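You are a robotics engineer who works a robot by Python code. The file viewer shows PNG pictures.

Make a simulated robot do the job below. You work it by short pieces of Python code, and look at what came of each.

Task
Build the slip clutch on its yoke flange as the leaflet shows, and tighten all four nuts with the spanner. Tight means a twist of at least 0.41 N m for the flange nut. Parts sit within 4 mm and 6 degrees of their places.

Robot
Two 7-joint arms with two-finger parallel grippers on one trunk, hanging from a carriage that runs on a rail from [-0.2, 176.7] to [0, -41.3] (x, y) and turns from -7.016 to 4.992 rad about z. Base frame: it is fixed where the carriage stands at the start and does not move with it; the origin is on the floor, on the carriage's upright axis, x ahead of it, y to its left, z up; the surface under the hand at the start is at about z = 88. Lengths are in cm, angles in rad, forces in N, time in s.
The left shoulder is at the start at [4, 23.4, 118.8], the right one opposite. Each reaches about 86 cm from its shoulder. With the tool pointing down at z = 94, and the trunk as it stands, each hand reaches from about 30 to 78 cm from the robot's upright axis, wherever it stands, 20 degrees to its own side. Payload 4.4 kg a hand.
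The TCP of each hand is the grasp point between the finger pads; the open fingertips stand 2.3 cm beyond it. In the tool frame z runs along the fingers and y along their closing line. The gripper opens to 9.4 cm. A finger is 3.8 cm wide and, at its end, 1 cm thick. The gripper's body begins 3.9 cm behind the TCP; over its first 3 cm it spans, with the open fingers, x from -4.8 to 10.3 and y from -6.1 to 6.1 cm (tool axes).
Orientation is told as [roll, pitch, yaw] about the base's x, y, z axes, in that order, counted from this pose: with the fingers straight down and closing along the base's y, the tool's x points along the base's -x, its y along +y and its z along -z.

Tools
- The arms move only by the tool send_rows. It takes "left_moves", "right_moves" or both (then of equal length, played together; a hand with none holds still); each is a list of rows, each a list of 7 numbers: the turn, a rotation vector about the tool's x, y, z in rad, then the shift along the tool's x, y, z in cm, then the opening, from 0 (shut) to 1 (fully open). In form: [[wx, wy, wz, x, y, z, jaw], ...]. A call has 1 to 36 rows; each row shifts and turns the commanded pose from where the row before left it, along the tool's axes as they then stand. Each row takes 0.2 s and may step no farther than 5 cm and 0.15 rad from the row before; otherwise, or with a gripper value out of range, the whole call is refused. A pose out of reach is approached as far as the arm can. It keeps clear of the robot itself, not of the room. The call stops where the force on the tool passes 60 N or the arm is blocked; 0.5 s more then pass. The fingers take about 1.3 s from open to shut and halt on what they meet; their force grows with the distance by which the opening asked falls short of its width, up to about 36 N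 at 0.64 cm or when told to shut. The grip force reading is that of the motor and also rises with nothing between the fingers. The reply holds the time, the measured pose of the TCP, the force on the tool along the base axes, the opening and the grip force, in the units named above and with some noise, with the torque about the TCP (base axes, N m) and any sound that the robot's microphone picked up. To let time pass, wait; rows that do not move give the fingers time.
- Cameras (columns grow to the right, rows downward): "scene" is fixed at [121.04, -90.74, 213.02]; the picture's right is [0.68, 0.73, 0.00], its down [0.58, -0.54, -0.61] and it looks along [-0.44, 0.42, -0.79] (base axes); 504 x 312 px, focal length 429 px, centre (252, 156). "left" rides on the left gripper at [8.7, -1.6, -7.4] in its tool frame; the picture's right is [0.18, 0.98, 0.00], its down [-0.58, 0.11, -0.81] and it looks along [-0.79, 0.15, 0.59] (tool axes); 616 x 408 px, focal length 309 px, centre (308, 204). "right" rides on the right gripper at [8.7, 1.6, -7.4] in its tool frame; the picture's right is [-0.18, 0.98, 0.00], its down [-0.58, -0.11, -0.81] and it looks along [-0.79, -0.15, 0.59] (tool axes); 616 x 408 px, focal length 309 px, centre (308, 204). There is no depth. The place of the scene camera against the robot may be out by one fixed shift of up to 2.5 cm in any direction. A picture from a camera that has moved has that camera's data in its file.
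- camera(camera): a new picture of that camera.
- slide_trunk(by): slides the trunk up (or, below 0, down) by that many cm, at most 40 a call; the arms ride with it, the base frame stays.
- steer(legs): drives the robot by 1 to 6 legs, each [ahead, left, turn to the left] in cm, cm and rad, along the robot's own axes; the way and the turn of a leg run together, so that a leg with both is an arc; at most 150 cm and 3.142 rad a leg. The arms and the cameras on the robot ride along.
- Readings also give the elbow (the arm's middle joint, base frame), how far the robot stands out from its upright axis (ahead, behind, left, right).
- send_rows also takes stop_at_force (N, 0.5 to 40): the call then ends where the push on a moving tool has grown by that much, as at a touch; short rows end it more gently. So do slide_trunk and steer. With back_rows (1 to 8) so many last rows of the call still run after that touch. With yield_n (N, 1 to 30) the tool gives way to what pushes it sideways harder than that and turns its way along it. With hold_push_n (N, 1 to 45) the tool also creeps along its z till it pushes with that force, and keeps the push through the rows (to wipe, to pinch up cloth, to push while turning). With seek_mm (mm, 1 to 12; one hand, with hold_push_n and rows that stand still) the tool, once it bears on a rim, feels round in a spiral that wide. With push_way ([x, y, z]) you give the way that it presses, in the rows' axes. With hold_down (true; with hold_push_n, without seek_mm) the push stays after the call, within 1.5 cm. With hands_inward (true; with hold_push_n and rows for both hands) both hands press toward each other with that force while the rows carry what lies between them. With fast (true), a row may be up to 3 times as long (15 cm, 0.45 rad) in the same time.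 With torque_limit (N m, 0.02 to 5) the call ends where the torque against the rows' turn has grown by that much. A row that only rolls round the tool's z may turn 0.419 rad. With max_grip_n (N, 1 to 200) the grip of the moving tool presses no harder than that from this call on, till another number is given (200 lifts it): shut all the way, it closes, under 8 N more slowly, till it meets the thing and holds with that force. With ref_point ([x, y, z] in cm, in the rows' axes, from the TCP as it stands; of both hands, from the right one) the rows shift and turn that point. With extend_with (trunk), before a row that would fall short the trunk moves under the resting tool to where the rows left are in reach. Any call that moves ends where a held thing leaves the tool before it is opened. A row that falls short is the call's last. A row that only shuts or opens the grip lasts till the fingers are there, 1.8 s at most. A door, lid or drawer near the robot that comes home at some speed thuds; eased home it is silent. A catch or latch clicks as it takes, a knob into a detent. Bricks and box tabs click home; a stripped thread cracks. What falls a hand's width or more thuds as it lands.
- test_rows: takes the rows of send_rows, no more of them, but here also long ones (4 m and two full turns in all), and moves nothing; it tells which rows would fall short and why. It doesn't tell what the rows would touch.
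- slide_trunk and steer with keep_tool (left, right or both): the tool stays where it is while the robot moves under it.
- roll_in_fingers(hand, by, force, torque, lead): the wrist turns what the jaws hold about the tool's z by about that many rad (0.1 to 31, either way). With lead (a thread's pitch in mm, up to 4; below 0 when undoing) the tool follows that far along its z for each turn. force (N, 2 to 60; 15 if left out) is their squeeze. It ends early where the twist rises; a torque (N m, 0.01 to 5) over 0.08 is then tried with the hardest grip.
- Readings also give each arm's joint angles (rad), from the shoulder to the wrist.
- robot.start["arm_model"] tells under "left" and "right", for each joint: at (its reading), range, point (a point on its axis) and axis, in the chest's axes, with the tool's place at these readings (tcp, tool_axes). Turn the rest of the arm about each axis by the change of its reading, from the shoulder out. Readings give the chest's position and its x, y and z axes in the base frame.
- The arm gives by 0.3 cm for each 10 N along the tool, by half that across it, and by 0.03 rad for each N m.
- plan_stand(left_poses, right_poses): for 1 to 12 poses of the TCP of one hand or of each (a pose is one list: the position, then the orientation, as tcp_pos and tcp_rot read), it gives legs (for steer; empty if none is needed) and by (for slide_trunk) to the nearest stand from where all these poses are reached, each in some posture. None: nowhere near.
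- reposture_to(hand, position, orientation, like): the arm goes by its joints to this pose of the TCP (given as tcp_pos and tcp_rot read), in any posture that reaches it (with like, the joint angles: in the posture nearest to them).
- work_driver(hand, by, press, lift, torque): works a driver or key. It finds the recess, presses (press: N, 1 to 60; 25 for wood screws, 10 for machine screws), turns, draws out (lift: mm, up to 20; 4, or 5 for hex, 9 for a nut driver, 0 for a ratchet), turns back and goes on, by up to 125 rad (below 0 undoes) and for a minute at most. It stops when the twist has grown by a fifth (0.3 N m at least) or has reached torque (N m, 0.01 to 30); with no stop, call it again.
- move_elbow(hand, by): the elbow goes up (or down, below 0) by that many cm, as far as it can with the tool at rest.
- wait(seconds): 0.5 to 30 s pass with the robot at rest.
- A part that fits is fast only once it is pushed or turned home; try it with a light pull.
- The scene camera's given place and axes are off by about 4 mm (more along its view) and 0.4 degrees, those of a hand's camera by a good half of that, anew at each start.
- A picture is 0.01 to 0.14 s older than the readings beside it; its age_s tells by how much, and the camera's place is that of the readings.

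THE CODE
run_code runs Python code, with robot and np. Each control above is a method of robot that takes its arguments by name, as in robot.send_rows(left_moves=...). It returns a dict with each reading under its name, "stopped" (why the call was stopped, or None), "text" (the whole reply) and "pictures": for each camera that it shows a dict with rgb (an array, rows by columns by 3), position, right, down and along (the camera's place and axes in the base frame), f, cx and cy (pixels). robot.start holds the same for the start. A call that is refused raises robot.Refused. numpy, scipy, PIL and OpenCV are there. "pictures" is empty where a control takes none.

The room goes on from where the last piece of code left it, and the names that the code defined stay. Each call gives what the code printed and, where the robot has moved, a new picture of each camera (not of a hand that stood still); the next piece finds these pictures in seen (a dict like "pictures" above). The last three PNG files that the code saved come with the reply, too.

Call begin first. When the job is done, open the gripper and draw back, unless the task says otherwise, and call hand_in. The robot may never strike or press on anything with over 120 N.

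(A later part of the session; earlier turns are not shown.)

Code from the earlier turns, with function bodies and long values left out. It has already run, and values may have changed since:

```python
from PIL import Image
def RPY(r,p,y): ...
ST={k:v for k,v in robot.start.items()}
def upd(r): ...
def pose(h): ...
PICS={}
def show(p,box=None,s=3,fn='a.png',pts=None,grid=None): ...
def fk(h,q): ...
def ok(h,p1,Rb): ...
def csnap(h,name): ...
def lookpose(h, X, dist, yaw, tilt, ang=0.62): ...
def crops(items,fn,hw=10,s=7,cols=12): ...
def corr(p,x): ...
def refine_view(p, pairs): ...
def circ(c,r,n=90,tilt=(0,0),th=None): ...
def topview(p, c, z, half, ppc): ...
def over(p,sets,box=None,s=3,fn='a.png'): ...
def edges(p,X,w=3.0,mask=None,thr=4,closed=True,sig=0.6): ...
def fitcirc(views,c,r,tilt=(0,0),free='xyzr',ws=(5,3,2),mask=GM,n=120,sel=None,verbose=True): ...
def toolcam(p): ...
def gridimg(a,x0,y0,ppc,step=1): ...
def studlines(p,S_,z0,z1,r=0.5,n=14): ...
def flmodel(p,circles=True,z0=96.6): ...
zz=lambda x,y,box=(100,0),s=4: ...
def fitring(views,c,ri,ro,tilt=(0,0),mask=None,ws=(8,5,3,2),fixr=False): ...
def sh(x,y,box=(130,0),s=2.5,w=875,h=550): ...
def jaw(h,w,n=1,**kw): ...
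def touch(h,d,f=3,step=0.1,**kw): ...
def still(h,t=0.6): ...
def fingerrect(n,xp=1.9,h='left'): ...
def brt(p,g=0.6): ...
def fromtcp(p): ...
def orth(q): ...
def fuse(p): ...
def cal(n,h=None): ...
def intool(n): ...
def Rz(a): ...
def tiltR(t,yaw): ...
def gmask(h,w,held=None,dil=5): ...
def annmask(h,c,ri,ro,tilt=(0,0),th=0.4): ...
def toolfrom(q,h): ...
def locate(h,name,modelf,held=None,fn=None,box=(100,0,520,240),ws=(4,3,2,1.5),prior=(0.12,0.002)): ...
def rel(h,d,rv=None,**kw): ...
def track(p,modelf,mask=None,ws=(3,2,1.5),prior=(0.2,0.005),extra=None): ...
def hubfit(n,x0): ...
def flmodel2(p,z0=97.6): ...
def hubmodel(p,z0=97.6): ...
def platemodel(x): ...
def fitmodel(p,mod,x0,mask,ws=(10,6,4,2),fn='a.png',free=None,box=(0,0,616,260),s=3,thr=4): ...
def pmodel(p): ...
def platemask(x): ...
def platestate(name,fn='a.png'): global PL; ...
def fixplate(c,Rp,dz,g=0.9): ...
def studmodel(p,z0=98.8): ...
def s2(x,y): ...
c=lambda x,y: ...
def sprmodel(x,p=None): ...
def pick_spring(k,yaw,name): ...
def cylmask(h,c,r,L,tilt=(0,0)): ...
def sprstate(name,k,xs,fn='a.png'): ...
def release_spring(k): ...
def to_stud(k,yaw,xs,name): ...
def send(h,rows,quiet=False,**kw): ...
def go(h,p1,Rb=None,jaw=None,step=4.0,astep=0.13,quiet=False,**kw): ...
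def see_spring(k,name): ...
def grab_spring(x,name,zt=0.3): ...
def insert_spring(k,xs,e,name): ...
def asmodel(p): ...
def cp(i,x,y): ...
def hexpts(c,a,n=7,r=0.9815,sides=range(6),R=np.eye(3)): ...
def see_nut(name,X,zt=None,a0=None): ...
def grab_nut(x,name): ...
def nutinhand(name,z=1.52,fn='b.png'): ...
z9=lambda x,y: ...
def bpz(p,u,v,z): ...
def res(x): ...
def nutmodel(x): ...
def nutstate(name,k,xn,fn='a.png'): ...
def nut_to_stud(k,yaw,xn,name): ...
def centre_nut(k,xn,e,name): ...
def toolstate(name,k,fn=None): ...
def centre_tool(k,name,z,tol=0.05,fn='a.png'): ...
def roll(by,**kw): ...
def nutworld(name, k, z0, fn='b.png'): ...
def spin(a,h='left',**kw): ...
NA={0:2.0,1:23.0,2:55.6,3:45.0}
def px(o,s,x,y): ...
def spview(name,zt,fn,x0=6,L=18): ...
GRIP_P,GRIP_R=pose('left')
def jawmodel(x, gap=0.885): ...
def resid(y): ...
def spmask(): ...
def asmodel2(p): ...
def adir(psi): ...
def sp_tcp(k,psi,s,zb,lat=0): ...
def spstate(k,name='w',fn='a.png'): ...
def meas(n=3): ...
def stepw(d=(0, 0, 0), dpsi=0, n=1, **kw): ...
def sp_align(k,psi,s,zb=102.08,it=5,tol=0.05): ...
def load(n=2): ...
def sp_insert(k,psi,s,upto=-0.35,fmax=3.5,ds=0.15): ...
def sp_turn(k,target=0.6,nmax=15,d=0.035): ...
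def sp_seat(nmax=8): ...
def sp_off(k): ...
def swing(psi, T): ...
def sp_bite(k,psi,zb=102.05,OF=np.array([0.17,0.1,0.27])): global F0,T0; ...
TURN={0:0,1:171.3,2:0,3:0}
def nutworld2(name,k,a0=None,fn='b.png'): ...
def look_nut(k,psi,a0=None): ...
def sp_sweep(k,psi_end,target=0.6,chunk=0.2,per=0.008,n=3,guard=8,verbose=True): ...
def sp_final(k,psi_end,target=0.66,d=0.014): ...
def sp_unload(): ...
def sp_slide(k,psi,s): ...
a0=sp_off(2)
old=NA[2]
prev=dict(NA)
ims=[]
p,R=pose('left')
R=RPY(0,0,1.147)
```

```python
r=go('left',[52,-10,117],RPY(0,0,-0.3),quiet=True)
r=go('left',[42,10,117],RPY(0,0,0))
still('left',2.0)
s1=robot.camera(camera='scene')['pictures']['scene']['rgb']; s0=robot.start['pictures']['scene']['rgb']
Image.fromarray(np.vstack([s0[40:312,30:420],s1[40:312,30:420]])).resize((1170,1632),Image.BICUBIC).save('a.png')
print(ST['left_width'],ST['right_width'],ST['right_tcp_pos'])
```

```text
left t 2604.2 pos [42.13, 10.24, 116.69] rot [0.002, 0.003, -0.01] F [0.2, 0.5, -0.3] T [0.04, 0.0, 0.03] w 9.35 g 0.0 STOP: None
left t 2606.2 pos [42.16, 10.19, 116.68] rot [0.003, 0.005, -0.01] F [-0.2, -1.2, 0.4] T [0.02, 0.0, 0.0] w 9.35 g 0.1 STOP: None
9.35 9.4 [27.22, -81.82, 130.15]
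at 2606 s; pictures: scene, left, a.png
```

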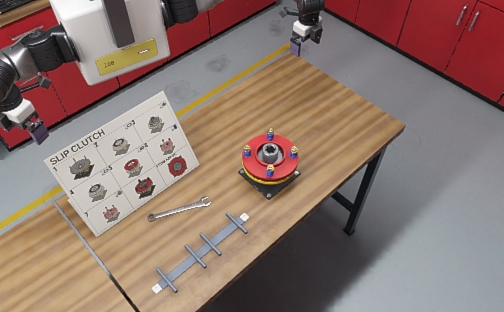

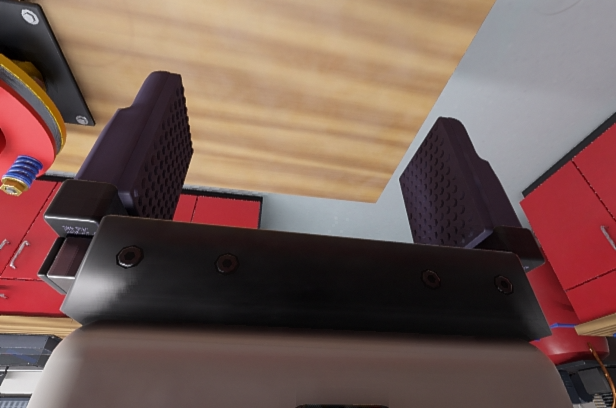

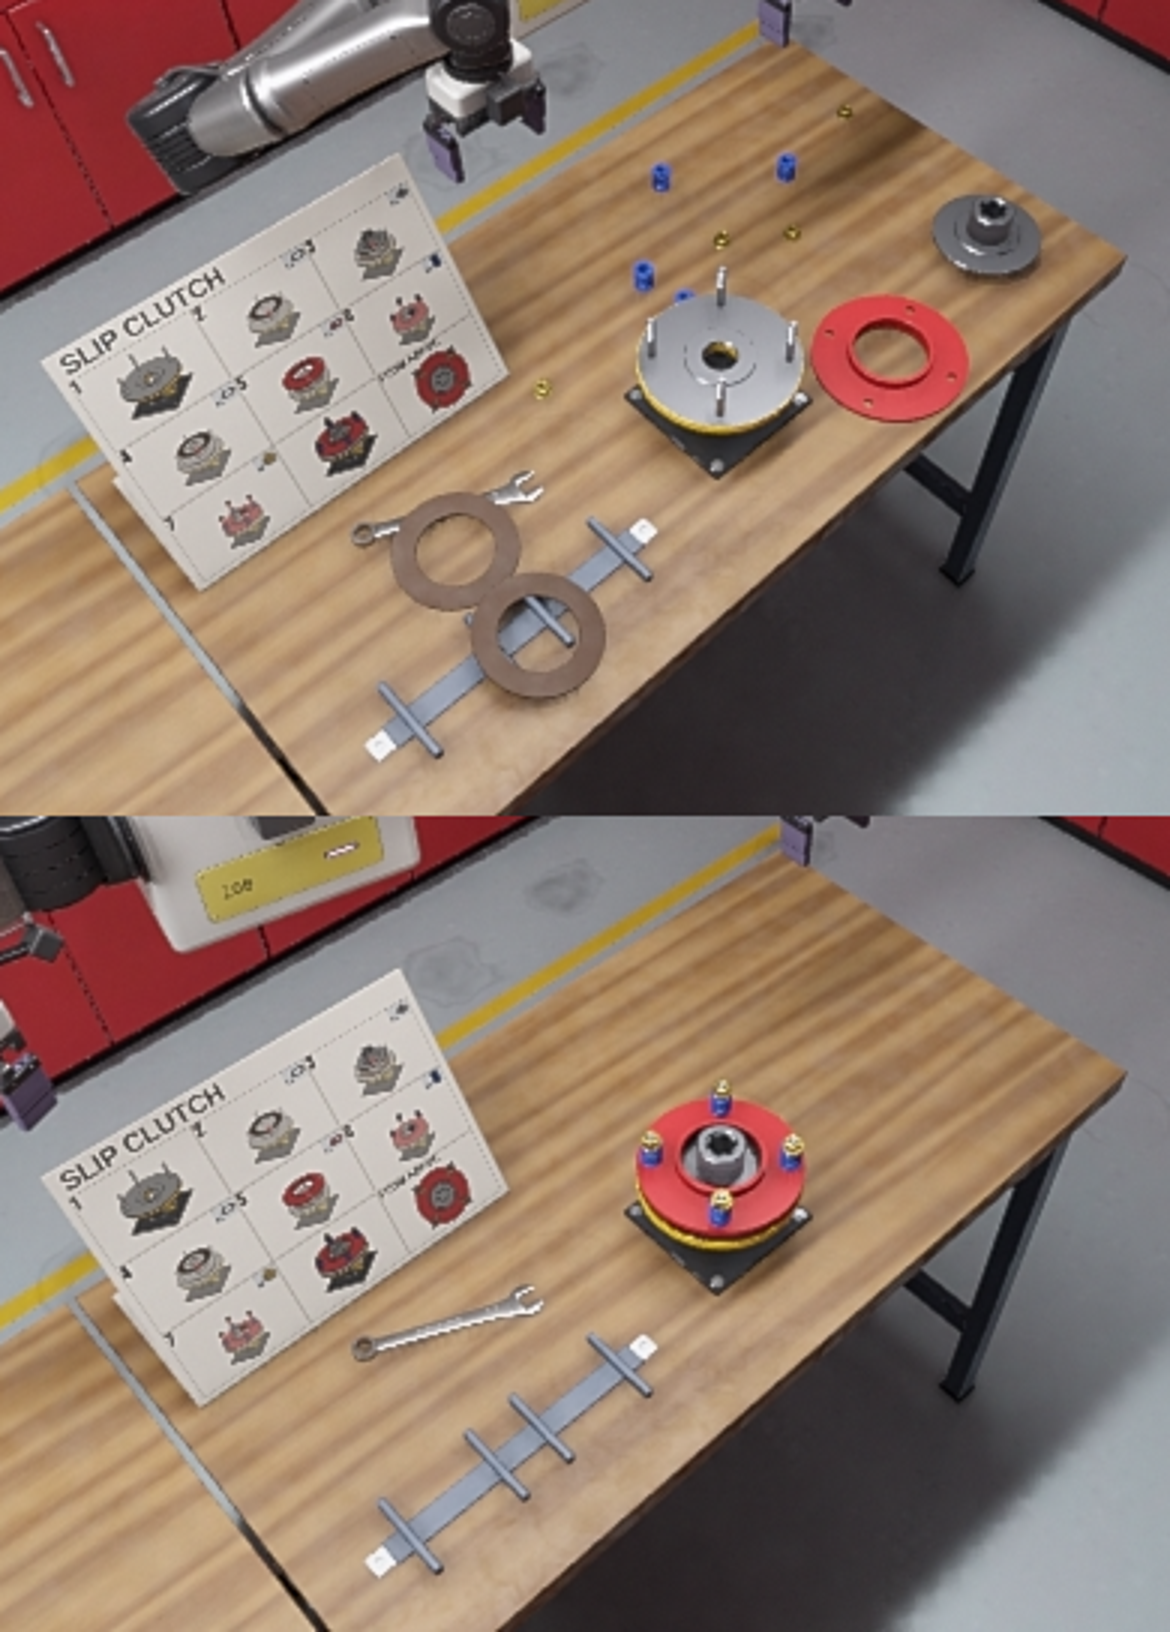

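Request:
hand_in()

```text
Handed in.
```

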